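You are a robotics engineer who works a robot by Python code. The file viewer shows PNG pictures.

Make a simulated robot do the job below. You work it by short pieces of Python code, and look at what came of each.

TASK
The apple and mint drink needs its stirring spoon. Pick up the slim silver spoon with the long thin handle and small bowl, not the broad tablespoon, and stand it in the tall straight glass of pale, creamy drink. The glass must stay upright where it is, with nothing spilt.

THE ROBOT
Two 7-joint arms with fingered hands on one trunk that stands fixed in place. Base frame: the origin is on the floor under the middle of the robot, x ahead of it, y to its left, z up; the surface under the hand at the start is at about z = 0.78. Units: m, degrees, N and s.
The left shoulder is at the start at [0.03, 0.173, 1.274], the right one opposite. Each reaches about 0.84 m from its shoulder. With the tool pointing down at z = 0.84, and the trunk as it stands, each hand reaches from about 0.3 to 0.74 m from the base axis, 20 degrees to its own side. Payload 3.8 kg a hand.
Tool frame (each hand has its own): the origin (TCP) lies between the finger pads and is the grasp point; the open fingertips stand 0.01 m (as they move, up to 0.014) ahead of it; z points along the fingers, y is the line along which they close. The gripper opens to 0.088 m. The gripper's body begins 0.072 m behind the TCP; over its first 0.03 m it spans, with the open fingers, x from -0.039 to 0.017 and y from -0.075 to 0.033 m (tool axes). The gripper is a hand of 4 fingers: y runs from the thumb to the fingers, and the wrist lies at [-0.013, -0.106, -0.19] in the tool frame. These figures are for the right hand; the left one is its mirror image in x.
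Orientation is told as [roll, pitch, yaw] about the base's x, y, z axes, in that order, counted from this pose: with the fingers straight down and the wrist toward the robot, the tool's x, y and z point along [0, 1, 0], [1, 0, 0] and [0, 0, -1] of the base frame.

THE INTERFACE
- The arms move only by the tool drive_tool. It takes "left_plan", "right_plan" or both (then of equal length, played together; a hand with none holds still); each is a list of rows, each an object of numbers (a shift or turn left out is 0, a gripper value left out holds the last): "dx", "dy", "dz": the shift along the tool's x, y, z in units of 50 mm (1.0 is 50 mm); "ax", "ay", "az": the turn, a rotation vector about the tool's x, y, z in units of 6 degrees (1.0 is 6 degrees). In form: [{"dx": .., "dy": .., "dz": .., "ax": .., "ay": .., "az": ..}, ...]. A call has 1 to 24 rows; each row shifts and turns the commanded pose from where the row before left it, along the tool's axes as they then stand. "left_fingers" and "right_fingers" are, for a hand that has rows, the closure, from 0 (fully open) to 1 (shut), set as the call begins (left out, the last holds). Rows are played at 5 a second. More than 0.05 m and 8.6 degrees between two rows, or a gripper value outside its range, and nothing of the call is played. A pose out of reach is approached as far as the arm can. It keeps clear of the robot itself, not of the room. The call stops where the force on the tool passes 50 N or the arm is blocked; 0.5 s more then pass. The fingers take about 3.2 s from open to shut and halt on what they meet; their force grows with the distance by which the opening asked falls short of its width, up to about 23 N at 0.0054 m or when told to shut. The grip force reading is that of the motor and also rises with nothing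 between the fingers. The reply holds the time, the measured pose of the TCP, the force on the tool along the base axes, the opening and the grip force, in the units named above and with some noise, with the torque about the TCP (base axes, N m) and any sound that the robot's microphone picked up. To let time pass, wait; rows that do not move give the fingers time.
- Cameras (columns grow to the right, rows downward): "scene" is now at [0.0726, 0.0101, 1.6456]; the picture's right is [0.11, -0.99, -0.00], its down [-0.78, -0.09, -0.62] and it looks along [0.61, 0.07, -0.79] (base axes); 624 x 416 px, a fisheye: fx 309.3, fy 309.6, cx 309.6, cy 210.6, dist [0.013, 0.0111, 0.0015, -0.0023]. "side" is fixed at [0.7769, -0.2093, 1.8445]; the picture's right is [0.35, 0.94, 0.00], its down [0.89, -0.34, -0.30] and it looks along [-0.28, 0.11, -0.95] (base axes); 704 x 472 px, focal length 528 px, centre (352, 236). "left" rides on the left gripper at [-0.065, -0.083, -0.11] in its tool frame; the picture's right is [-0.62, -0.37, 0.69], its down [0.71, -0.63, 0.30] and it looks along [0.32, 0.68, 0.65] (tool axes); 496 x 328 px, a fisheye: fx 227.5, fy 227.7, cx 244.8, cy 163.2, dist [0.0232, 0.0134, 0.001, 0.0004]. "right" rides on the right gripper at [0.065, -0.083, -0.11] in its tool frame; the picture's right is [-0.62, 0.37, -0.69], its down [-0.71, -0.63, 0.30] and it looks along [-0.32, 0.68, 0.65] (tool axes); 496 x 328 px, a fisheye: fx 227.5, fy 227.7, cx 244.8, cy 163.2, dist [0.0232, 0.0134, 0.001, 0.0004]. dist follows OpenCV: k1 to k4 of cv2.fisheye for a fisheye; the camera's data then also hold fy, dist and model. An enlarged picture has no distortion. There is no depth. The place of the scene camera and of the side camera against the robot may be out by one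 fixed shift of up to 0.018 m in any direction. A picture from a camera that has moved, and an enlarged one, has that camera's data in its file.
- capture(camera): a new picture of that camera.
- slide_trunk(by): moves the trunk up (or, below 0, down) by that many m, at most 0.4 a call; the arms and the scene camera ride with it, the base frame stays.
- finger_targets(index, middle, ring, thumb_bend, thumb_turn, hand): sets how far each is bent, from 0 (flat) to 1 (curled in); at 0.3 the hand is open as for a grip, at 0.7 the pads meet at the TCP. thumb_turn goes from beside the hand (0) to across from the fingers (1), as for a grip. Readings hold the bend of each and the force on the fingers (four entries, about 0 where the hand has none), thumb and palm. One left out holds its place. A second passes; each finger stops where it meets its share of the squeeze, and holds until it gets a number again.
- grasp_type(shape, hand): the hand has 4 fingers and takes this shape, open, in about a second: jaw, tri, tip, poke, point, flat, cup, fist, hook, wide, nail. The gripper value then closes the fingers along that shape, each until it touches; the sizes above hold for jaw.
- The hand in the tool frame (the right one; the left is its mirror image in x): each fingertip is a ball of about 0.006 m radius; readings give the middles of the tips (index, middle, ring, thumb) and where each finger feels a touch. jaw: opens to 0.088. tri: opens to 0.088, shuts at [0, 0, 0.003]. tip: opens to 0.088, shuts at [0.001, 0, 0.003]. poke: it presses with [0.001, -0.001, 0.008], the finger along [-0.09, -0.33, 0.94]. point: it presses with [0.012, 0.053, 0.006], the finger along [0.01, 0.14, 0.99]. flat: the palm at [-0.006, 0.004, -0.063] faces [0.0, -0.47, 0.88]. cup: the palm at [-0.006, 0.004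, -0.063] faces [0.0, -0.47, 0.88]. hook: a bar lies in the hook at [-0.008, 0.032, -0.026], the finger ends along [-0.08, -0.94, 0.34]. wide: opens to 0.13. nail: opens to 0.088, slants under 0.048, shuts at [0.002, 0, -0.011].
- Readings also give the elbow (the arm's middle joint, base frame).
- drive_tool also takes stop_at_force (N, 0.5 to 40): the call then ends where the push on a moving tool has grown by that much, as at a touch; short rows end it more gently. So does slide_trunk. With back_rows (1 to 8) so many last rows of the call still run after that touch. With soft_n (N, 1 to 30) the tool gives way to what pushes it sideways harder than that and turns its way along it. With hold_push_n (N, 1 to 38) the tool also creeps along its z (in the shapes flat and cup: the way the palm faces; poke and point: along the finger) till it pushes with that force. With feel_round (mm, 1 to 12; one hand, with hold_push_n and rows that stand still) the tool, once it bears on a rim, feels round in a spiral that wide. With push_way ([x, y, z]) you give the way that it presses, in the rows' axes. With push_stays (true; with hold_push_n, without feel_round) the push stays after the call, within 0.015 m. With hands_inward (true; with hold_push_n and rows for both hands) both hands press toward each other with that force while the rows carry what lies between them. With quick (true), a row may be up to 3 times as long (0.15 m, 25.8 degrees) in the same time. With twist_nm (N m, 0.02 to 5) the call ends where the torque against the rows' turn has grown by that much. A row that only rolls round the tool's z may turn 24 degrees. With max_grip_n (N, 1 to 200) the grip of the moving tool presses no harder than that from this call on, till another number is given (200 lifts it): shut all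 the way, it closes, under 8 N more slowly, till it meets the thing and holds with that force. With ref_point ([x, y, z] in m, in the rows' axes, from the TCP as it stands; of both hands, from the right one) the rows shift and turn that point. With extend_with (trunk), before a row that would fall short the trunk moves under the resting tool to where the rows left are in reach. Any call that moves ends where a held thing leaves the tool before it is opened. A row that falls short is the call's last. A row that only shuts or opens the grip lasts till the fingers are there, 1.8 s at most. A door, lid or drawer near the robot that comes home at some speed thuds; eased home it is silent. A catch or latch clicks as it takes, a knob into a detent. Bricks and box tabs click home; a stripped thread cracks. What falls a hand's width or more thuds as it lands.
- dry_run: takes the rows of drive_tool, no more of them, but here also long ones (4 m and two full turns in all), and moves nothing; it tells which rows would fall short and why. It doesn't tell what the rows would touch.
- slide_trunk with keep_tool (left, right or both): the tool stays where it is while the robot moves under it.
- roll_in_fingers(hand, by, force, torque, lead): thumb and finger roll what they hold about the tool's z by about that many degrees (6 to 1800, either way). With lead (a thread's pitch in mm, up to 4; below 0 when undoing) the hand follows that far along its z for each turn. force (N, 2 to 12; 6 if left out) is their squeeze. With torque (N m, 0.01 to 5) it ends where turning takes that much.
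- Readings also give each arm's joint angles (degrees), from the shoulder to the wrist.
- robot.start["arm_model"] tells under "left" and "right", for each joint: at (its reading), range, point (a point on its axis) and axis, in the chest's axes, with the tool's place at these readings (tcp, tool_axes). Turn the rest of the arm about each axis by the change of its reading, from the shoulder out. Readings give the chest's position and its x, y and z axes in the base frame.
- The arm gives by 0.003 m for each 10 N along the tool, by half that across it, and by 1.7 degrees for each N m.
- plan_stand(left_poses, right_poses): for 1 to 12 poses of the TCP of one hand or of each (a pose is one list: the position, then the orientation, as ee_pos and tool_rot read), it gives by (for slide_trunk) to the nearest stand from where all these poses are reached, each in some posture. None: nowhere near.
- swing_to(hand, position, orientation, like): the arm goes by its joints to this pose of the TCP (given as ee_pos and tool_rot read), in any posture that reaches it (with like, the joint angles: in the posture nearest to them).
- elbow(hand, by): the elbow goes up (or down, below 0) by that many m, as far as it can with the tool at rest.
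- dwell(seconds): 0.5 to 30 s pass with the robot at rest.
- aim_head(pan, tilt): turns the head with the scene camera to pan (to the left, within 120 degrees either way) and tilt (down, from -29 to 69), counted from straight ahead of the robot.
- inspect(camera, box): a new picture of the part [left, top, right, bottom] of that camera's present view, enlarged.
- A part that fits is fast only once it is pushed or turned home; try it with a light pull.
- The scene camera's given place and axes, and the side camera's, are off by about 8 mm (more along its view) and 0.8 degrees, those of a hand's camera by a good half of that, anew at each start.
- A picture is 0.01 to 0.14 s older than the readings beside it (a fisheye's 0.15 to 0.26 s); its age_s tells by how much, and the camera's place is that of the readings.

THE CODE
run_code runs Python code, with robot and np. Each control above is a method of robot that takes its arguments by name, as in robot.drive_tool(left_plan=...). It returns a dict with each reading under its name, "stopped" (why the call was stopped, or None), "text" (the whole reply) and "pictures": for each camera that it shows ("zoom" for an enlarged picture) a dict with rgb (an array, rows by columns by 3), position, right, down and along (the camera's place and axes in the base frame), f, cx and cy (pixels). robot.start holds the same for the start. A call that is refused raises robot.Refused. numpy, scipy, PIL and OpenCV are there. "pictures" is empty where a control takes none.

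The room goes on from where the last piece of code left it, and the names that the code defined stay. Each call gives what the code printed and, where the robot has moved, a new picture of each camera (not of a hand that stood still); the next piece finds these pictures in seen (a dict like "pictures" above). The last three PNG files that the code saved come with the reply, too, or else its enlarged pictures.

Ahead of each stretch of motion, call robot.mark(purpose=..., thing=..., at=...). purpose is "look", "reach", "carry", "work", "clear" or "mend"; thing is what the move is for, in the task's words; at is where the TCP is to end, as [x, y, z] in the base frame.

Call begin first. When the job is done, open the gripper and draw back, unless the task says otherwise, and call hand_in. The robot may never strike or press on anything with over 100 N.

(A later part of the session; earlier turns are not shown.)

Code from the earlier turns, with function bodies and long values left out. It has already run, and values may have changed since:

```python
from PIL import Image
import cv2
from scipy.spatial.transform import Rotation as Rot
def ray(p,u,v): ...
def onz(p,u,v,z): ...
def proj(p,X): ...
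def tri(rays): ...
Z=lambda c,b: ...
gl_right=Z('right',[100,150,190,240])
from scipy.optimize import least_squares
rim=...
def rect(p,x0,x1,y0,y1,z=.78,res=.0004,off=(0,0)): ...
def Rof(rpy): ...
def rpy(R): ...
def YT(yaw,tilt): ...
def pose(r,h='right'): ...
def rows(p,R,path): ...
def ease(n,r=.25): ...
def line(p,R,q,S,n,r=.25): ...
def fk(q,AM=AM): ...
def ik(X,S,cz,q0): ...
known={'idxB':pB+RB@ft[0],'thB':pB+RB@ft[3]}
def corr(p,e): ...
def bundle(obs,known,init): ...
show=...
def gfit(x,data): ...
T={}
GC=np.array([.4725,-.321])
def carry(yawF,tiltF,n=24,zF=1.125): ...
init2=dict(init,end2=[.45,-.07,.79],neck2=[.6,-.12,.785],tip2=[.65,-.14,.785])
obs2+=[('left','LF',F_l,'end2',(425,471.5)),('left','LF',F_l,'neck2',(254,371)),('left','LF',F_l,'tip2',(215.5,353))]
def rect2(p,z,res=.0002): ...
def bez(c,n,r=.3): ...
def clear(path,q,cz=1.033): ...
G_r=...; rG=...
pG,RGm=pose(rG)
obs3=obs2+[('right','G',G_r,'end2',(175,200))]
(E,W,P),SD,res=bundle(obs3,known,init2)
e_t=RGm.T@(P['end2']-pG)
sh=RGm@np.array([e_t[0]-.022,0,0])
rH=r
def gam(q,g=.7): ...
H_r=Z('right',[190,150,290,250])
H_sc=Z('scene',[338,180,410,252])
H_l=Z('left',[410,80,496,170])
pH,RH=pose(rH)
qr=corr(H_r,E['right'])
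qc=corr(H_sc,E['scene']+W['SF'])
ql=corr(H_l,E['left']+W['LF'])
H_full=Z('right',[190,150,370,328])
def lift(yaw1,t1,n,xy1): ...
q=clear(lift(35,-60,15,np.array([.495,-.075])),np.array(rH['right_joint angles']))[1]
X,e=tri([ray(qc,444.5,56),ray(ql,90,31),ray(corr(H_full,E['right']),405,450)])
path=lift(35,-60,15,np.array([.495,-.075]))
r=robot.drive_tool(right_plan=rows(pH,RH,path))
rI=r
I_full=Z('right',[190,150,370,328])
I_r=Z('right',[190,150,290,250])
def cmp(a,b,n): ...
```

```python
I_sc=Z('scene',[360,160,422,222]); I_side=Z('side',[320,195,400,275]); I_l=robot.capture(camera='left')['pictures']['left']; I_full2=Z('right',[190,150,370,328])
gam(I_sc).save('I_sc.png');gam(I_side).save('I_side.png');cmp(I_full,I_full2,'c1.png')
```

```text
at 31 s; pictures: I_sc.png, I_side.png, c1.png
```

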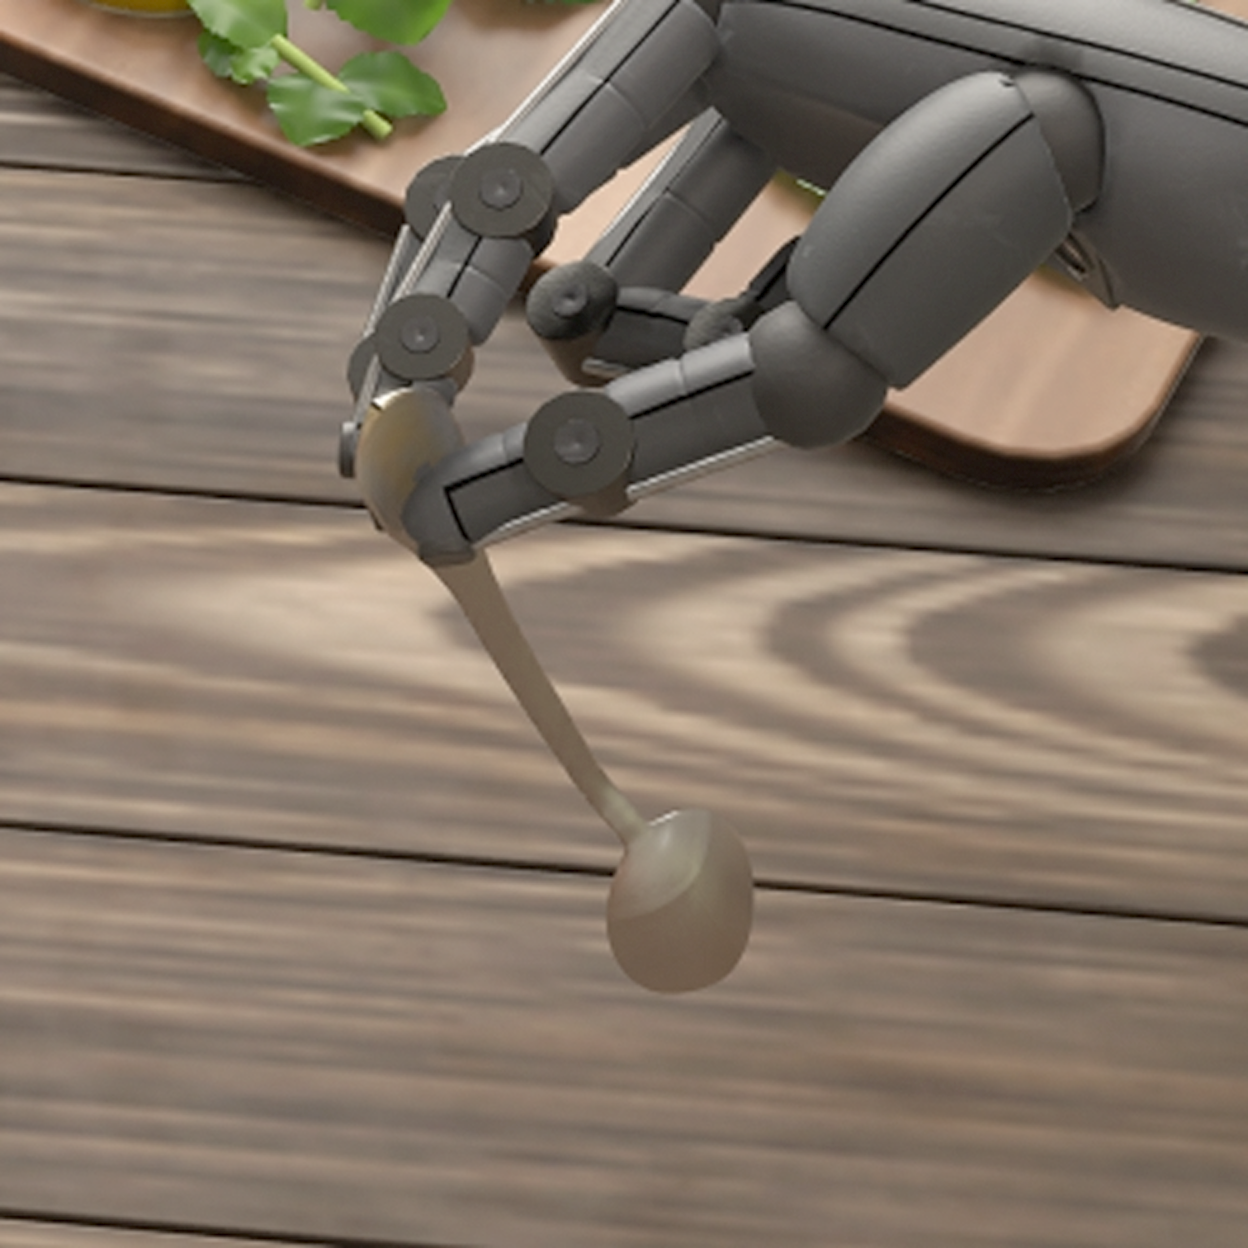

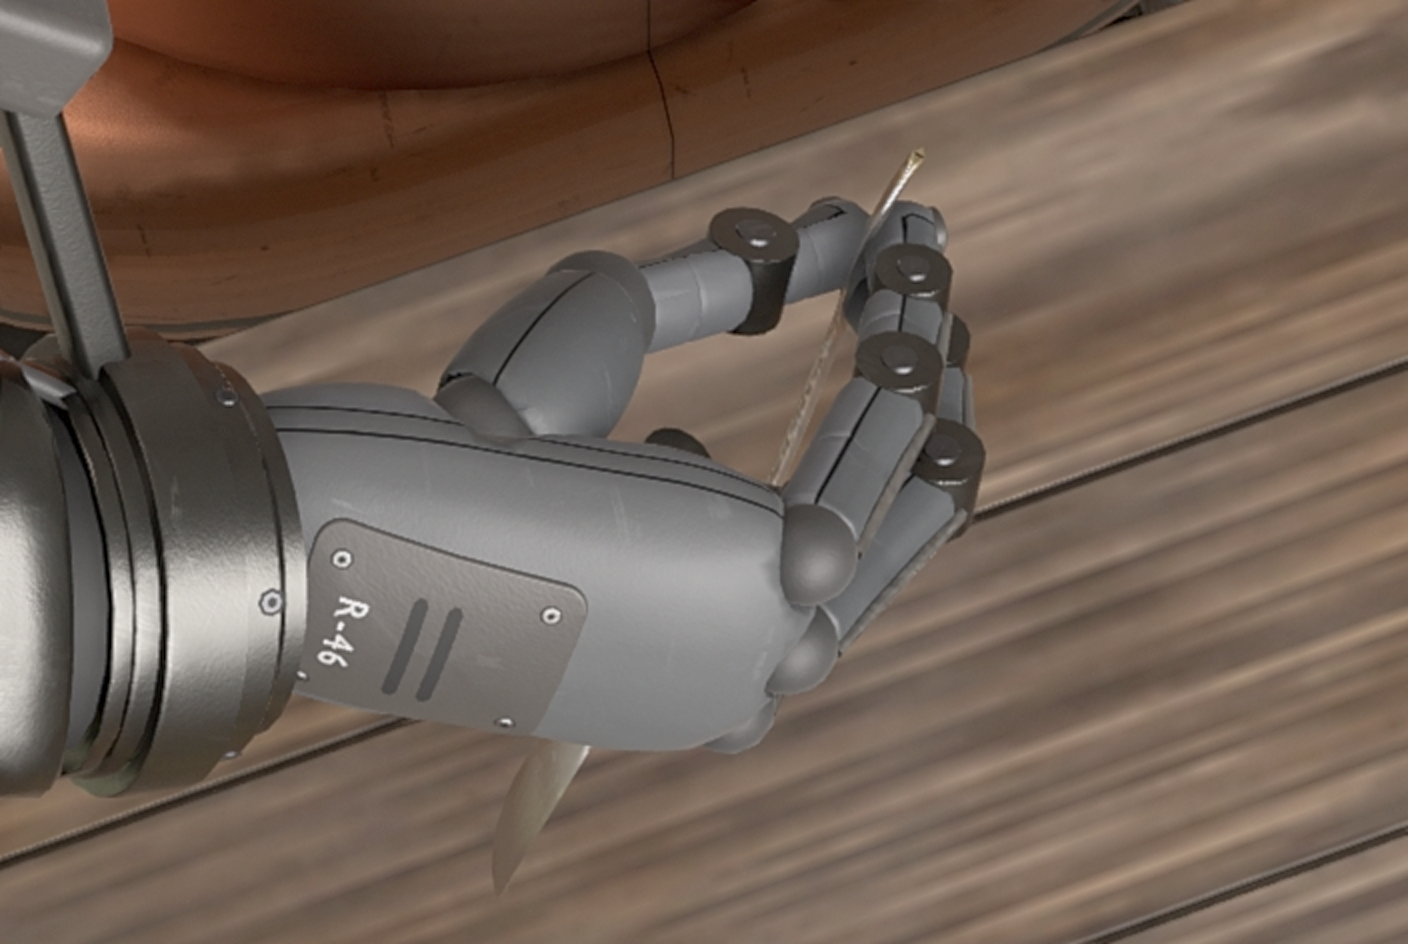

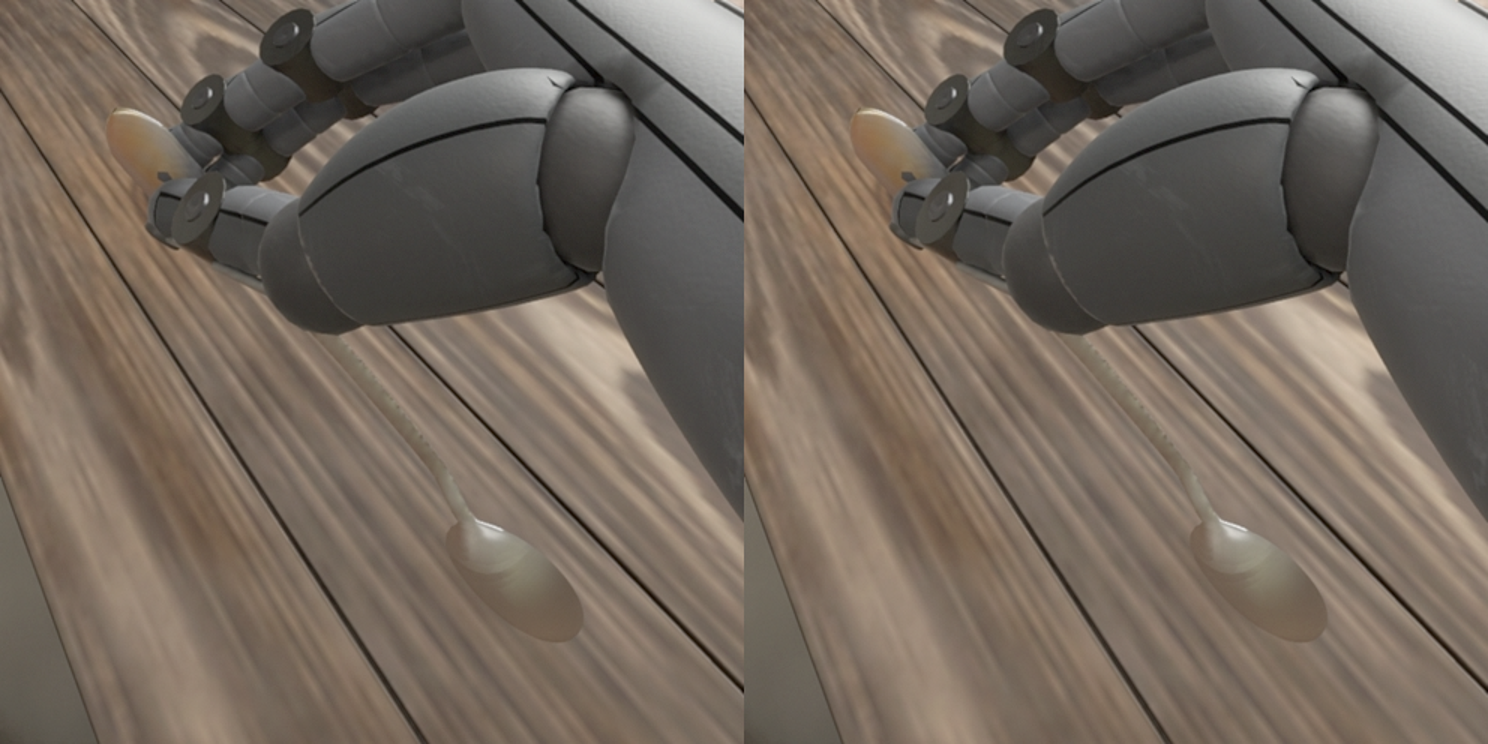

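```python
pI,RI=pose(rI)
qr=corr(I_full2,E['right']);qc=corr(I_sc,E['scene']+W['SF']);qs=corr(I_side,E['side']+W['side0'])
for n,rs in dict(end=[ray(qr,118/1.5,110/1.5),ray(qc,188,202),ray(qs,459.5,76.5)],tip=[ray(qr,575/1.5,636/1.5),ray(qs,250,447)],neck=[ray(qr,468/1.5,520/1.5),ray(qc,317,416)]).items():
    X,e=tri(rs);T[n]=RI.T@(X-pI);print(n,X,np.round(e,4),T[n])
print(np.linalg.norm(T['tip']-T['end']))
def standR(yaw,lean):
    S=YT(yaw,-90); h=S[:,2]
    want=np.array([0,0,1.])*np.cos(np.radians(lean))+h*np.sin(np.radians(lean))
    a=S@(T['end']-T['tip']);a/=np.linalg.norm(a);c=np.cross(a,want)
    return Rot.from_rotvec(c/np.linalg.norm(c)*np.arccos(a@want)).as_matrix()@S,h
RJ,hdir=standR(-8,12)
tip0=pI+RI@T['tip'];tipF=np.r_[GC,.958]-hdir*.006
w=Rot.from_matrix(RI.T@RJ).as_rotvec()
path=[]
for u,X in bez([tip0,tip0+[-.012,-.015,.17],tipF+[.012,.065,.045],tipF],18,.3):
    S=RI@Rot.from_rotvec(w*u).as_matrix();path.append((X-S@T['tip'],S));print(X,np.linalg.norm(X[:2]-GC).round(3),path[-1][0])
print(rpy(RJ),clear(path,np.array(rI['right_joint angles'])))
ok=all((X+S@T['tip'])[2]>.953 or np.linalg.norm((X+S@T['tip'])[:2]-GC)>.075 for X,S in path)
d=robot.dry_run(right_plan=rows(pI,RI,path+[(path[-1][0]-[0,0,.17],RJ)]));print(ok,d['text'])
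if ok and d['text'].startswith('every row') and abs(np.linalg.norm(T['tip']-T['end'])-.198)<.012:
    r=robot.drive_tool(right_plan=rows(pI,RI,path));show(r);rJ=r
    J_full=Z('right',[190,150,370,328]); J_side=Z('side',[170,170,295,295]); J_sc=Z('scene',[430,100,590,260])
    cmp(I_full2,J_full,'c1.png');gam(J_side).save('J_side.png');gam(J_sc).save('J_sc.png')
```

```text
end [ 0.4856 -0.0641  0.9753] [0.0012 0.0025 0.0017] [ 0.0228 -0.0014  0.0022]
tip [ 0.5315 -0.1498  0.8091] [0.0005 0.0005] [-0.1694 -0.013   0.002 ]
neck [ 0.5178 -0.1242  0.8534] [0.0007 0.0007] [-0.1166 -0.0095  0.0048]
0.19256548525993833
[ 0.5314 -0.15    0.8113] 0.181 [ 0.4947 -0.0746  0.959 ]
[ 0.5309 -0.1507  0.8178] 0.18 [ 0.4954 -0.0757  0.9661]
[ 0.53   -0.152   0.8285] 0.179 [ 0.4966 -0.0779  0.9778]
[ 0.5286 -0.1543  0.8435] 0.176 [ 0.4981 -0.0815  0.994 ]
[ 0.5265 -0.1582  0.8626] 0.172 [ 0.4996 -0.0874  1.0147]
[ 0.5234 -0.1645  0.885 ] 0.165 [ 0.5007 -0.0962  1.039 ]
[ 0.5196 -0.1729  0.9066] 0.155 [ 0.501  -0.1075  1.0624]
[ 0.515  -0.1838  0.927 ] 0.144 [ 0.5003 -0.1215  1.0844]
[ 0.5097 -0.1975  0.9453] 0.129 [ 0.4987 -0.1385  1.1043]
[ 0.5035 -0.2142  0.9605] 0.111 [ 0.496  -0.1589  1.121 ]
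[ 0.4968 -0.2338  0.9715] 0.091 [ 0.4926 -0.1824  1.1334]
[ 0.4899 -0.2555  0.9772] 0.068 [ 0.4888 -0.2081  1.1404]
[ 0.4833 -0.278   0.9772] 0.044 [ 0.485  -0.2349  1.1416]
[ 0.4784 -0.2965  0.9732] 0.025 [ 0.4823 -0.2571  1.1384]
[ 0.4751 -0.3103  0.9677] 0.011 [ 0.4806 -0.2739  1.1336]
[ 0.4731 -0.3197  0.9626] 0.001 [ 0.4796 -0.2854  1.1289]
[ 0.472  -0.3252  0.9592] 0.004 [ 0.4792 -0.2922  1.1257]
[ 0.4717 -0.3269  0.958 ] 0.006 [ 0.4791 -0.2944  1.1246]
[78.0144 -3.2948 -6.9296] (np.float64(0.10916642931490282), array([ 35.,  15.,  -2., 101.,  75.,  71., -46.]), array([ 0.1238, -0.3402,  1.295 ]))
True every row is in reach
right fingertips at the last pose, as now bent (base frame): [[0.482, -0.291, 0.961], [0.483, -0.293, 0.949], [0.469, -0.352, 0.946], [0.473, -0.293, 0.955]]
None {'clock': 35.4, 'right_ee_pos': [0.4807, -0.2956, 1.125], 'right_tool_rot': [78.0, -3.4, -7.0], 'right_contact_force': [0.6, -0.7, 0.3], 'right_wrist_torque': [0.02, 0.0, -0.05], 'right_gripper_width': 0.0002, 'right_gripper_force': 22.9, 'right_shape': 'tri', 'right_bend': [0.71, 0.71, 1.0, 0.69, 1.0], 'right_finger forces': [10.1, 9.8, 0.1, 0.0, 19.7, 0.0], 'right_fingertips': [[0.0062, 0.003, 0.0034], [-0.0079, 0.0031, 0.0028], [-0.0208, -0.0029, -0.0555], [-0.0012, -0.0059, 0.002]], 'right_touch': [[0.0053, 0.0, 0.0017], [-0.0084, -0.0001, 0.002], None, [-0.0004, -0.0023, 0.0022]], 'right_joint angles': [35.7, 14.6, -1.3, 100.9, 75.3, 70.9, -45.8], 'right_elbow': [0.1244, -0.343, 1.2963], "right joints allow a turn about the tool's z of": [120.0, -120.0], 'chest position': [0.0002, -0.0005, 1.0335]}
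at 35 s; pictures: scene, right, side, c1.png, J_side.png, J_sc.png
```

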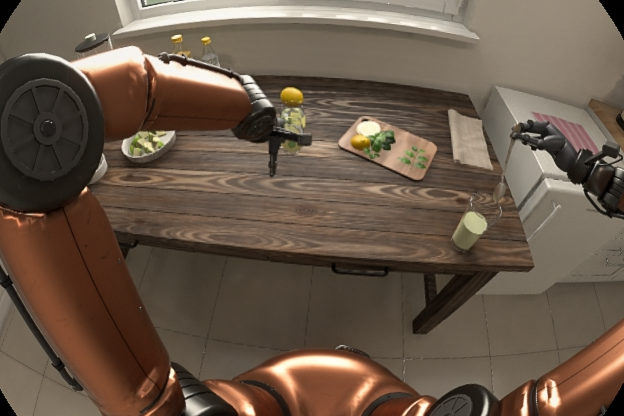

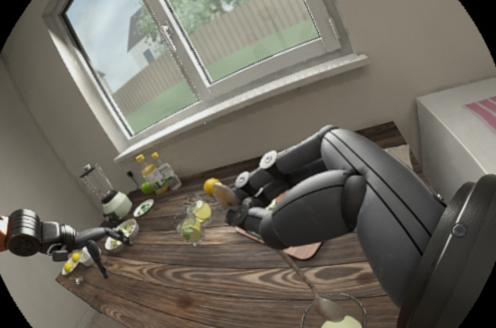

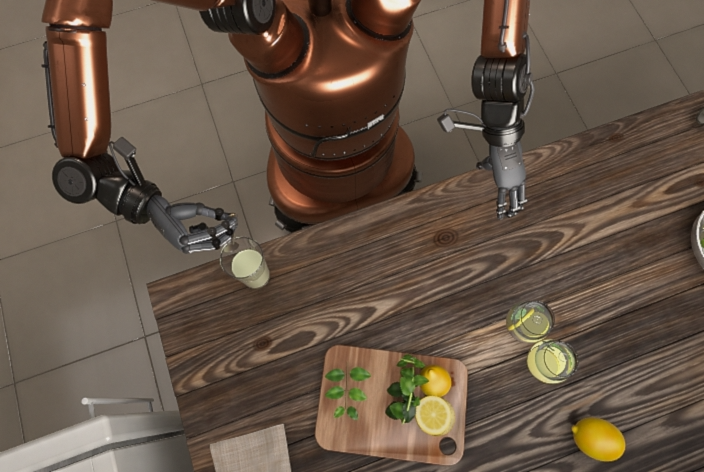

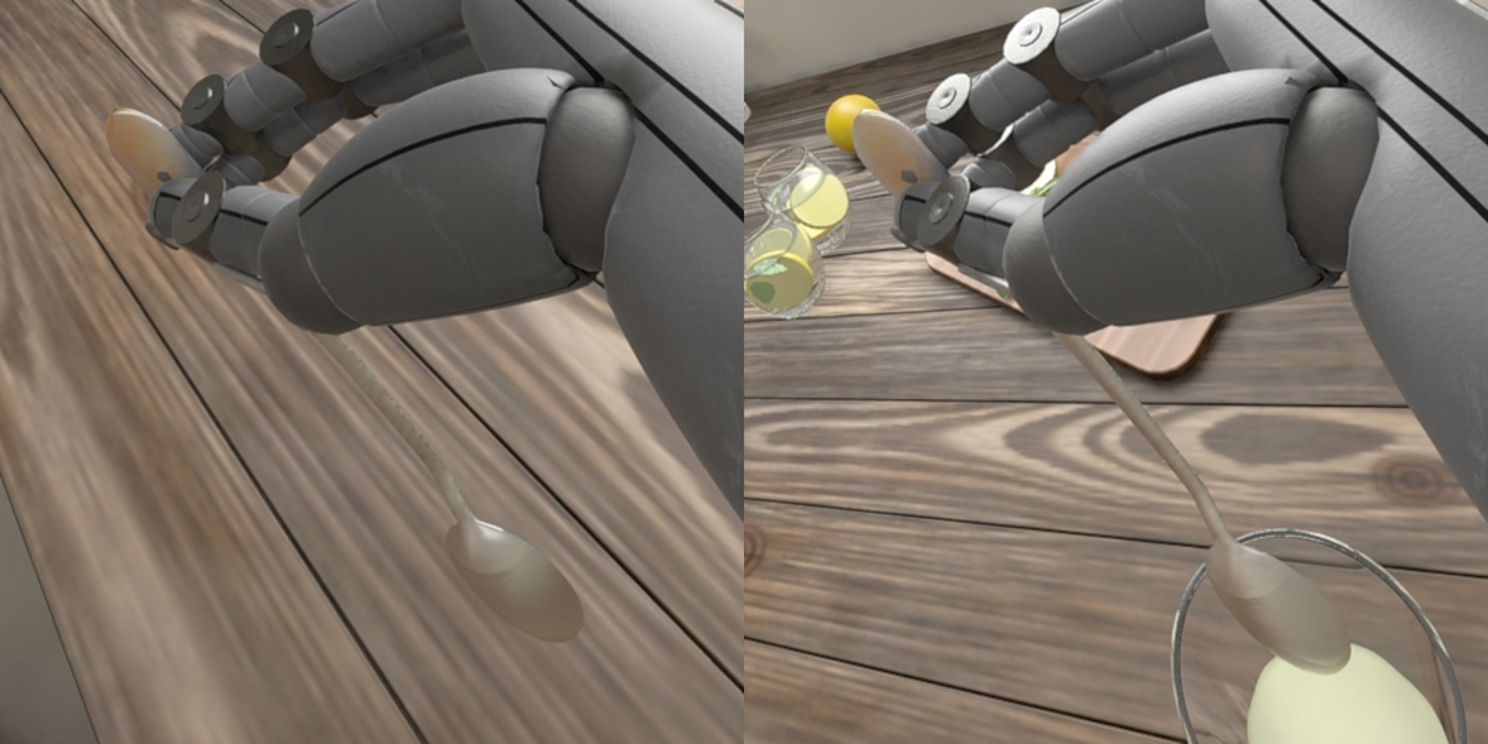

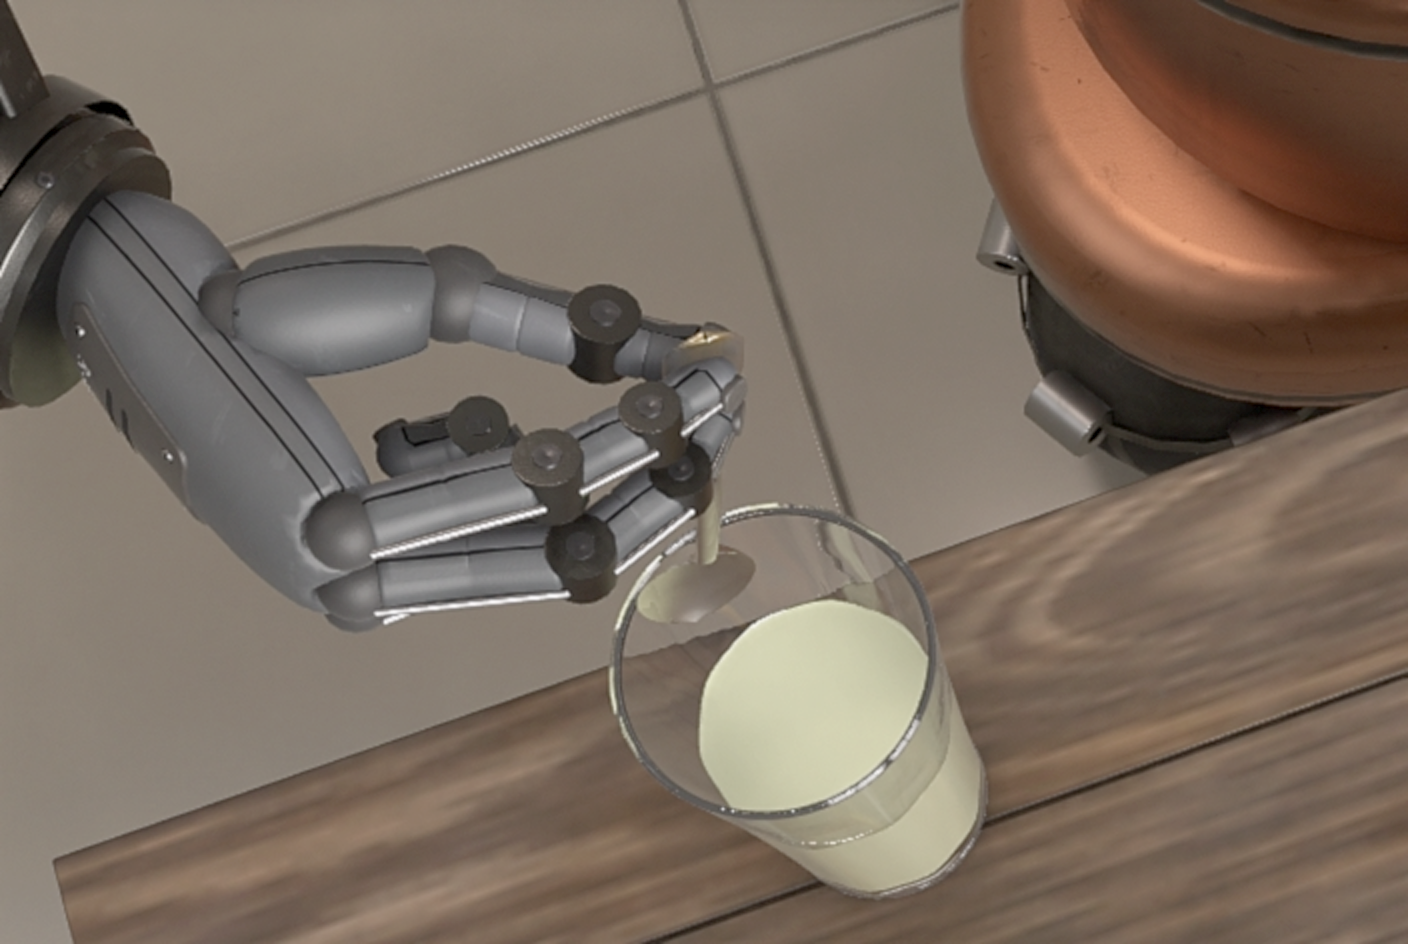

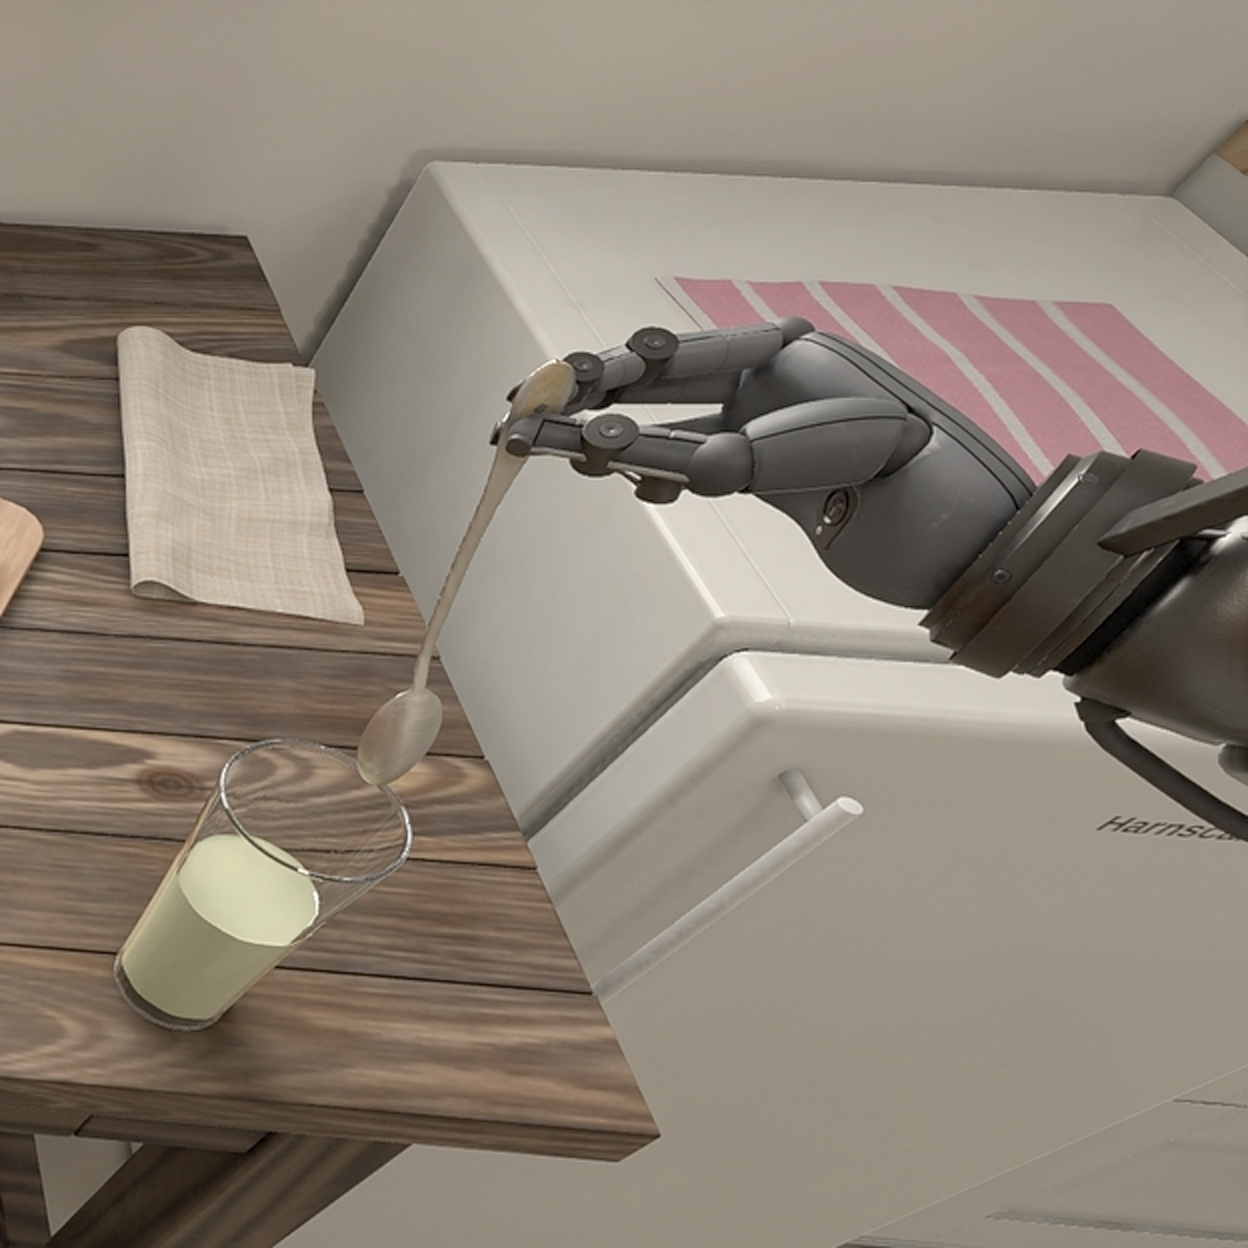

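```python
pJ,RJm=pose(rJ)
qr=corr(J_full,E['right']);qc=corr(J_sc,E['scene']+W['SF']);qs=corr(J_side,E['side']+W['side0'])
rr_=[((u-744)/1.5,v/1.5) for u,v in[(1285,533),(1200,573),(1176,650),(1190,735),(1380,572),(1440,655),(1461,730)]]
rs_=[(u/2,v/2) for u,v in[(780,508),(617,670),(765,815),(933,650),(895,560),(870,775),(660,768)]]
rc_=[(u/2,v/2) for u,v in[(280,741),(221,785),(250,838),(345,879),(409,835),(320,748)]]
def circ(x,dat): return np.concatenate([[np.linalg.norm(onz(p,u,v,x[2])[:2]-x[:2])-x[3] for u,v in uv] for p,uv in dat])
g=least_squares(circ,[.47,-.32,.93,.038],args=([(qr,rr_),(qs,rs_),(corr(gl_right,E['right']+W['right0']),rim['right'][1])],));print('rim',g.x,np.abs(g.fun).max())
RIM=g.x
g=least_squares(lambda x:circ([x[0],x[1],RIM[2],x[2]],[(qc,rc_)]),[.47,-.32,.038]);print('scene rim',g.x)
dsc=np.r_[RIM[:2]-g.x[:2],0];qc['position']=qc['position']+dsc
for n,rs in dict(end=[ray(qr,(864-744)/1.5,111/1.5),ray(qc,280,181),ray(qs,353,168)],tip=[ray(qr,(1343-744)/1.5,667/1.5),ray(qs,347,311),ray(qc,185,392)],neck=[ray(qr,(1226-744)/1.5,542/1.5),ray(qc,209,344),ray(qs,354,281)]).items():
    X,e=tri(rs);T[n]=RJm.T@(X-pJ);print(n,X,np.round(e,4),T[n])
print(np.linalg.norm(T['tip']-T['end']))
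# glass floor: near-side lower edge of the drink against the foot
for uv in [(150,1019),(157,1008)]:
    o_,d_=ray(qc,uv[0]/2,uv[1]/2);ts=np.linspace(.5,1,5000);Xs=o_+ts[:,None]*d_;print(Xs[np.argmax(np.linalg.norm(Xs[:,:2]-RIM[:2],axis=1)<.0275)])
```

```text
rim [ 0.4731 -0.32    0.9315  0.0375] 0.0013510759019305582
scene rim [ 0.4672 -0.3151  0.0368]
end [ 0.4786 -0.2905  1.1451] [0.0014 0.002  0.0015] [ 0.0208 -0.0015  0.0005]
tip [ 0.4679 -0.3321  0.9546] [0.0018 0.002  0.0022] [-0.1738 -0.0183 -0.0016]
neck [ 0.4717 -0.3195  1.0082] [0.0005 0.0015 0.0011] [-0.1189 -0.0129 -0.0001]
0.19530490914966878
[ 0.4506 -0.3042  0.7864]
[ 0.451  -0.3036  0.7966]
at 35 s; pictures: none, as the robot has not moved
```

```python
K=pJ+[.002,.002,0];K[2]=.973
robot.mark(purpose='carry',thing='slim silver spoon',at=[float(K[0]),float(K[1]),.959])
r=robot.drive_tool(right_plan=rows(pJ,RJm,line(pJ,RJm,K,RJm,13,.35)));show(r);rK=r
K_sc=Z('scene',[440,165,535,260]);K_side=Z('side',[190,205,285,300]);K_r=Z('right',[190,150,370,328])
gam(K_sc).save('K_sc.png');gam(K_side).save('K_side.png');gam(K_r).save('K_r.png')
```

```text
None {'clock': 38.4, 'right_ee_pos': [0.4824, -0.2912, 0.9714], 'right_tool_rot': [78.0, -3.4, -7.0], 'right_contact_force': [-0.3, -0.6, 0.3], 'right_wrist_torque': [0.05, -0.01, 0.0], 'right_gripper_width': 0.0002, 'right_gripper_force': 23.1, 'right_shape': 'tri', 'right_bend': [0.71, 0.71, 1.0, 0.69, 1.0], 'right_finger forces': [10.0, 9.9, 0.0, 0.0, 19.8, 0.0], 'right_fingertips': [[0.0062, 0.003, 0.0034], [-0.0079, 0.0031, 0.0028], [-0.0208, -0.0029, -0.0555], [-0.0012, -0.0059, 0.002]], 'right_touch': [[0.0063, 0.0005, 0.0021], [-0.008, -0.0004, 0.0015], None, [-0.0014, -0.0018, 0.0021]], 'right_joint angles': [38.7, 32.2, -4.1, 104.3, 81.1, 71.8, -68.7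], 'right_elbow': [0.1873, -0.3804, 1.2277], "right joints allow a turn about the tool's z of": [140.0, -110.0], 'chest position': [0.0003, -0.0006, 1.0331]}
at 38 s; pictures: scene, right, side, K_sc.png, K_side.png, K_r.png
```

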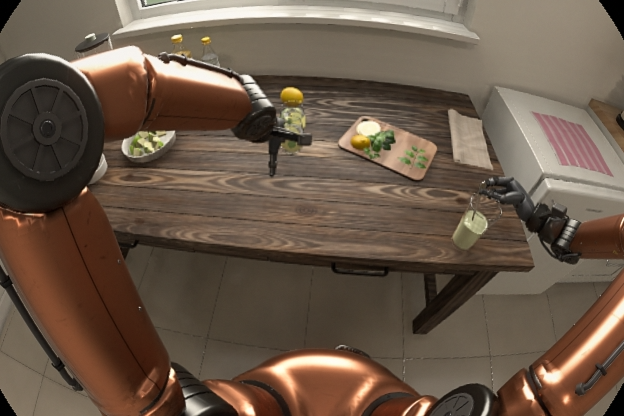

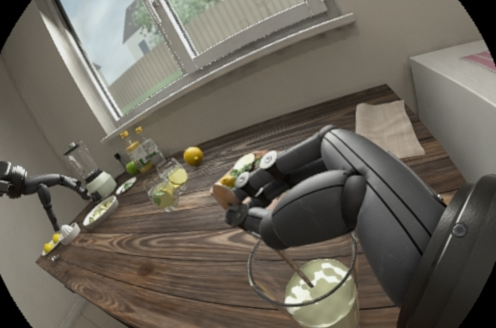

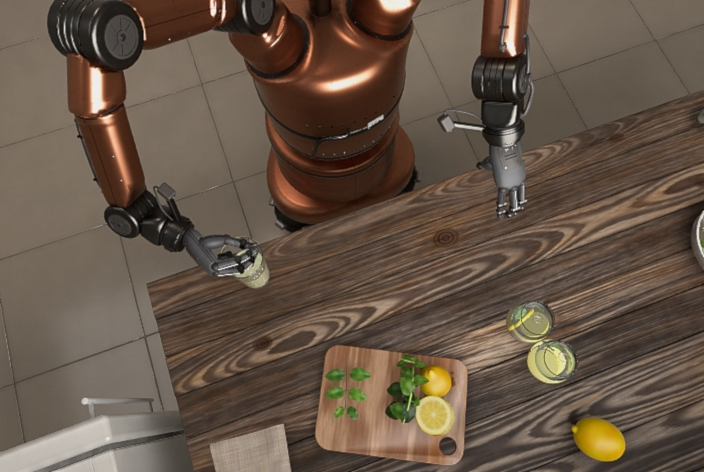

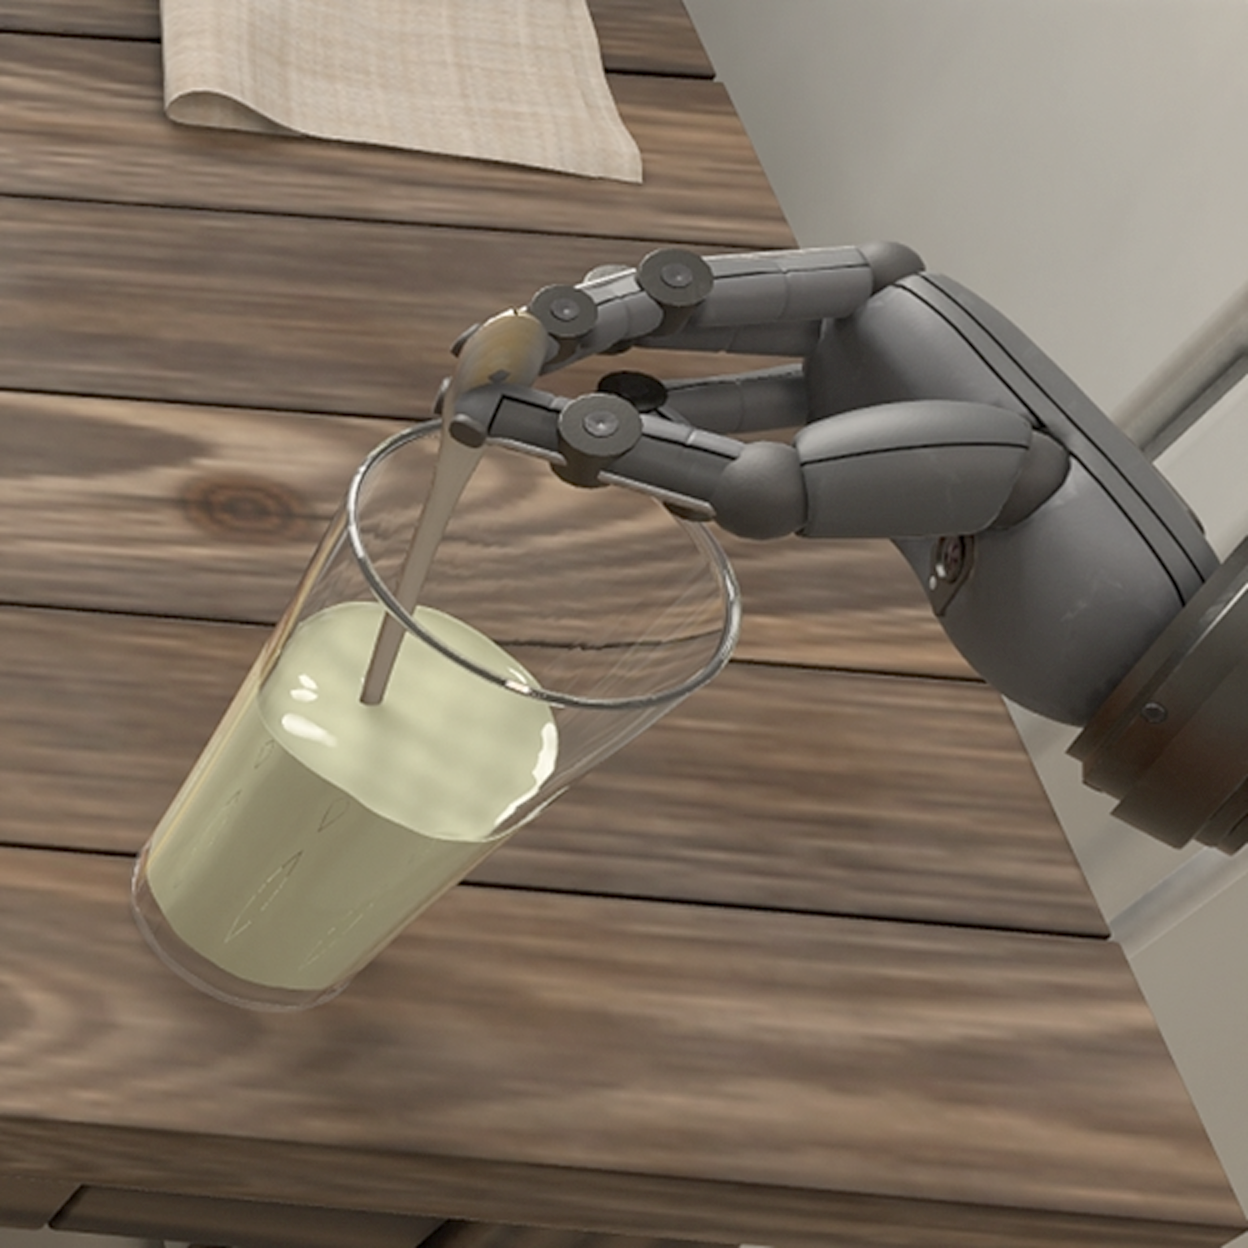

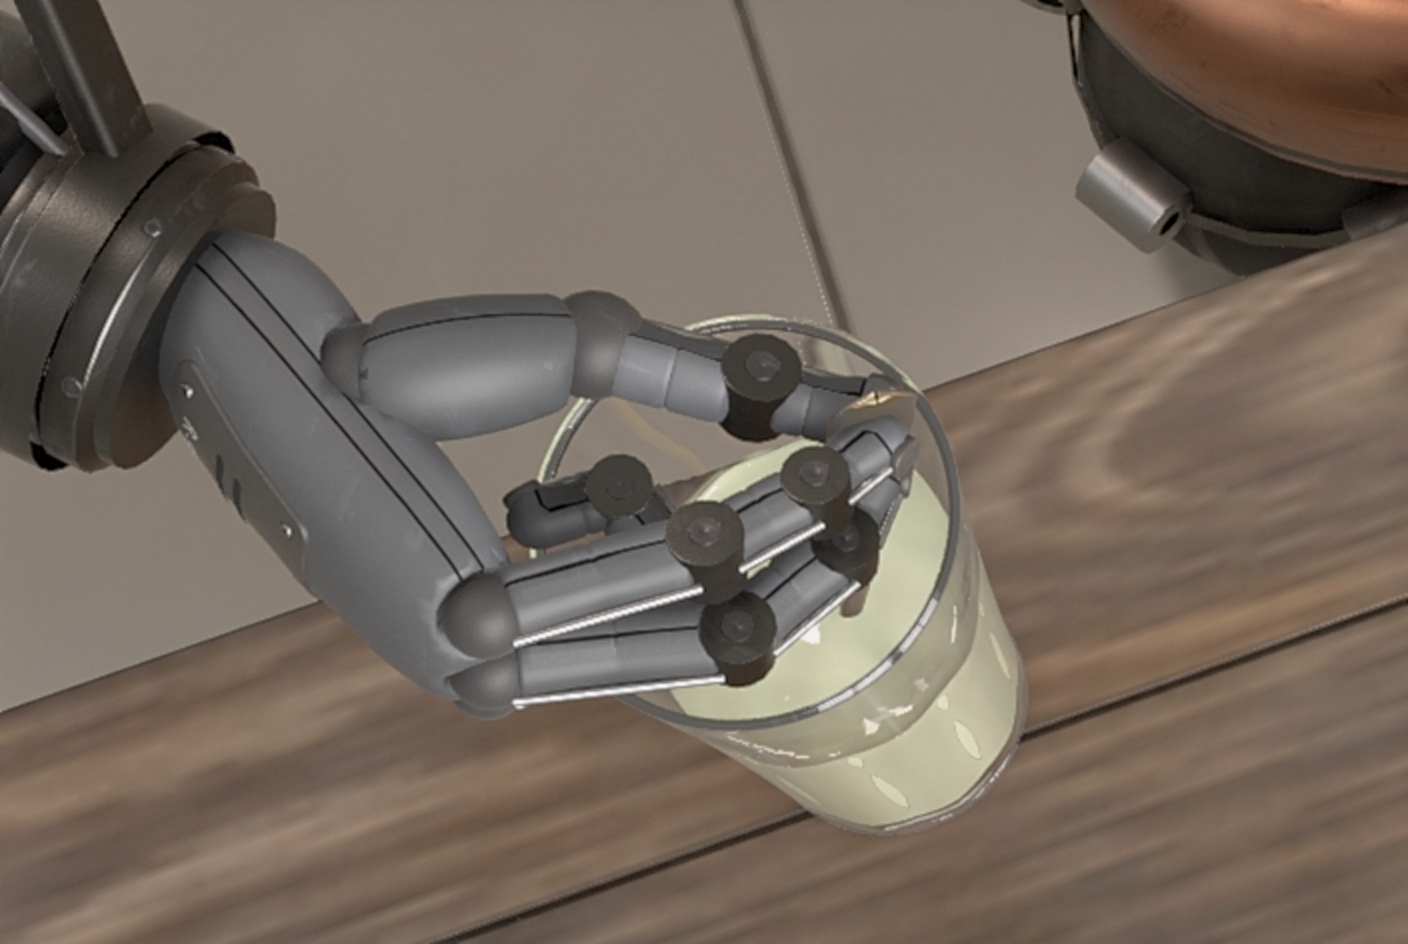

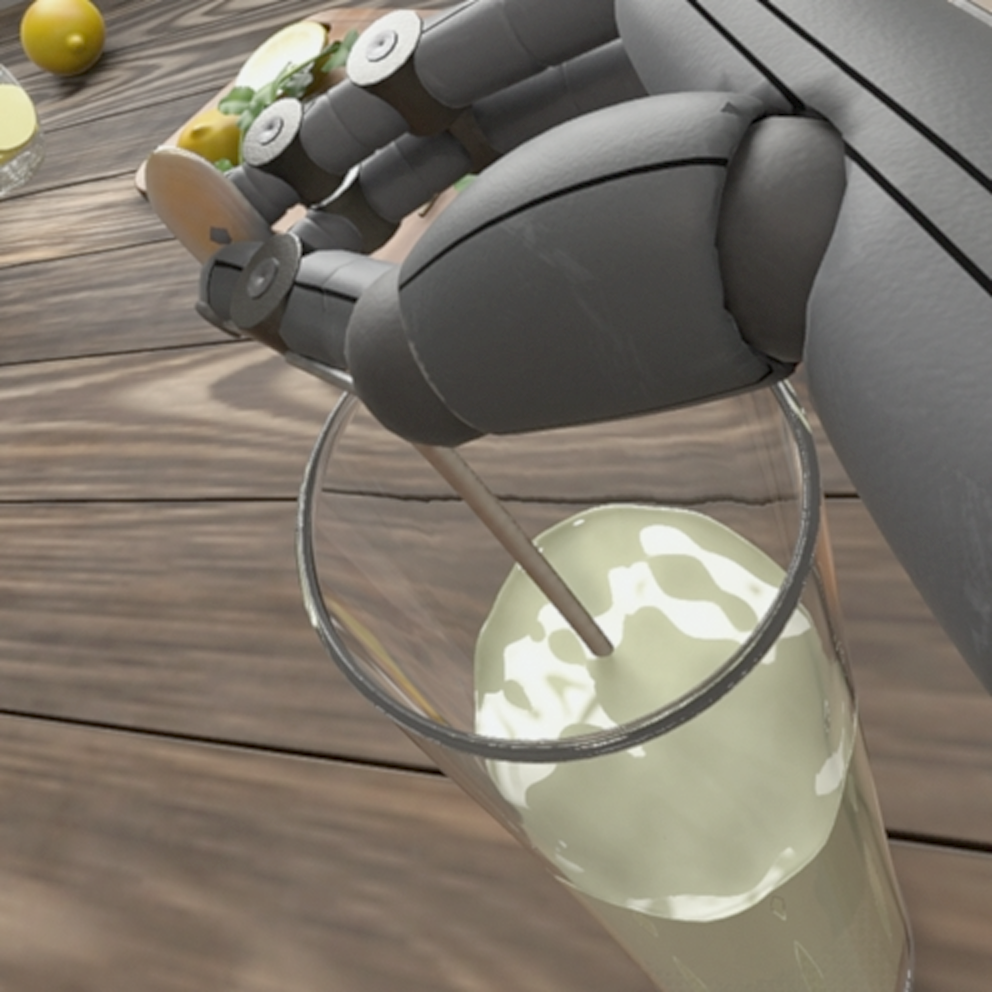

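```python
pK,RK=pose(rK)
path=[(pK-[0,0,dz],RK) for dz in (.003,.006,.008,.0095,.011,.0125)]
r=robot.drive_tool(right_plan=rows(pK,RK,path),stop_at_force=1.5);show(r)
pL,RL=pose(r)
OUT=pL-hdir*.10+[-.05,0,.10]
robot.mark(purpose='clear',thing='slim silver spoon',at=[float(v) for v in OUT])
r=robot.drive_tool(right_plan=[{'dz':0}],right_fingers=.5);show(r);rL=r;print(r['text'][-150:])
L_sc=Z('scene',[440,165,535,260]);L_side=Z('side',[190,205,285,300])
gam(L_sc).save('L_sc.png');gam(L_side).save('L_side.png')
```

```text
None {'clock': 40.1, 'right_ee_pos': [0.4803, -0.2925, 0.9597], 'right_tool_rot': [78.0, -3.4, -7.0], 'right_contact_force': [0.4, 0.4, 0.6], 'right_wrist_torque': [0.03, -0.02, 0.0], 'right_gripper_width': 0.0002, 'right_gripper_force': 23.4, 'right_shape': 'tri', 'right_bend': [0.71, 0.71, 1.0, 0.69, 1.0], 'right_finger forces': [10.1, 9.8, 0.0, 0.0, 19.8, 0.0], 'right_fingertips': [[0.0062, 0.003, 0.0034], [-0.0079, 0.0031, 0.0028], [-0.0208, -0.0029, -0.0555], [-0.0012, -0.0059, 0.002]], 'right_touch': [[0.0065, 0.0001, 0.002], [-0.0084, 0.0007, 0.0024], None, [-0.0012, -0.002, 0.0019]], 'right_joint angles': [39.2, 33.6, -4.1, 104.3, 81.3, 72.0, -70.3], 'right_elbow': [0.189, -0.3834, 1.2217], "right joints allow a turn about the tool's z of": [140.0, -110.0], 'chest position': [0.0003, -0.0005, 1.0331]}
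None {'clock': 41.5, 'right_ee_pos': [0.4802, -0.2927, 0.9596], 'right_tool_rot': [78.0, -3.4, -7.0], 'right_contact_force': [0.6, -0.2, -0.5], 'right_mean force': [0.18, 0.09, 0.27], 'right_wrist_torque': [0.03, 0.03, 0.0], 'right_gripper_width': 0.044, 'right_gripper_force': 0.1, 'right_shape': 'tri', 'right_bend': [0.5, 0.5, 0.95, 0.5, 1.0], 'right_finger forces': [0.0, 0.0, 0.1, 0.0, 0.0, 0.1], 'right_fingertips': [[0.0073, 0.028, 0.0035], [-0.0074, 0.0282, 0.003], [-0.021, -0.0053, -0.0472], [0.0004, -0.0293, 0.0018]], 'right_joint angles': [39.2, 33.6, -4.1, 104.3, 81.3, 72.0, -70.3], 'right_elbow': [0.189, -0.3834, 1.2217], "right joints allow a turn about the tool's z of": [140.0, -110.0], 'chest position': [0.0003, -0.0006, 1.0331]}
9]
chest position: [0.0003, -0.0006, 1.0331]
chest axes: [[1.0, 0.0, -0.0003], [0.0, 1.0, 0.0001], [0.0003, -0.0001, 1.0]]
head pan, tilt: [6.3, 51.9]
at 42 s; pictures: scene, right, side, L_sc.png, L_side.png
```

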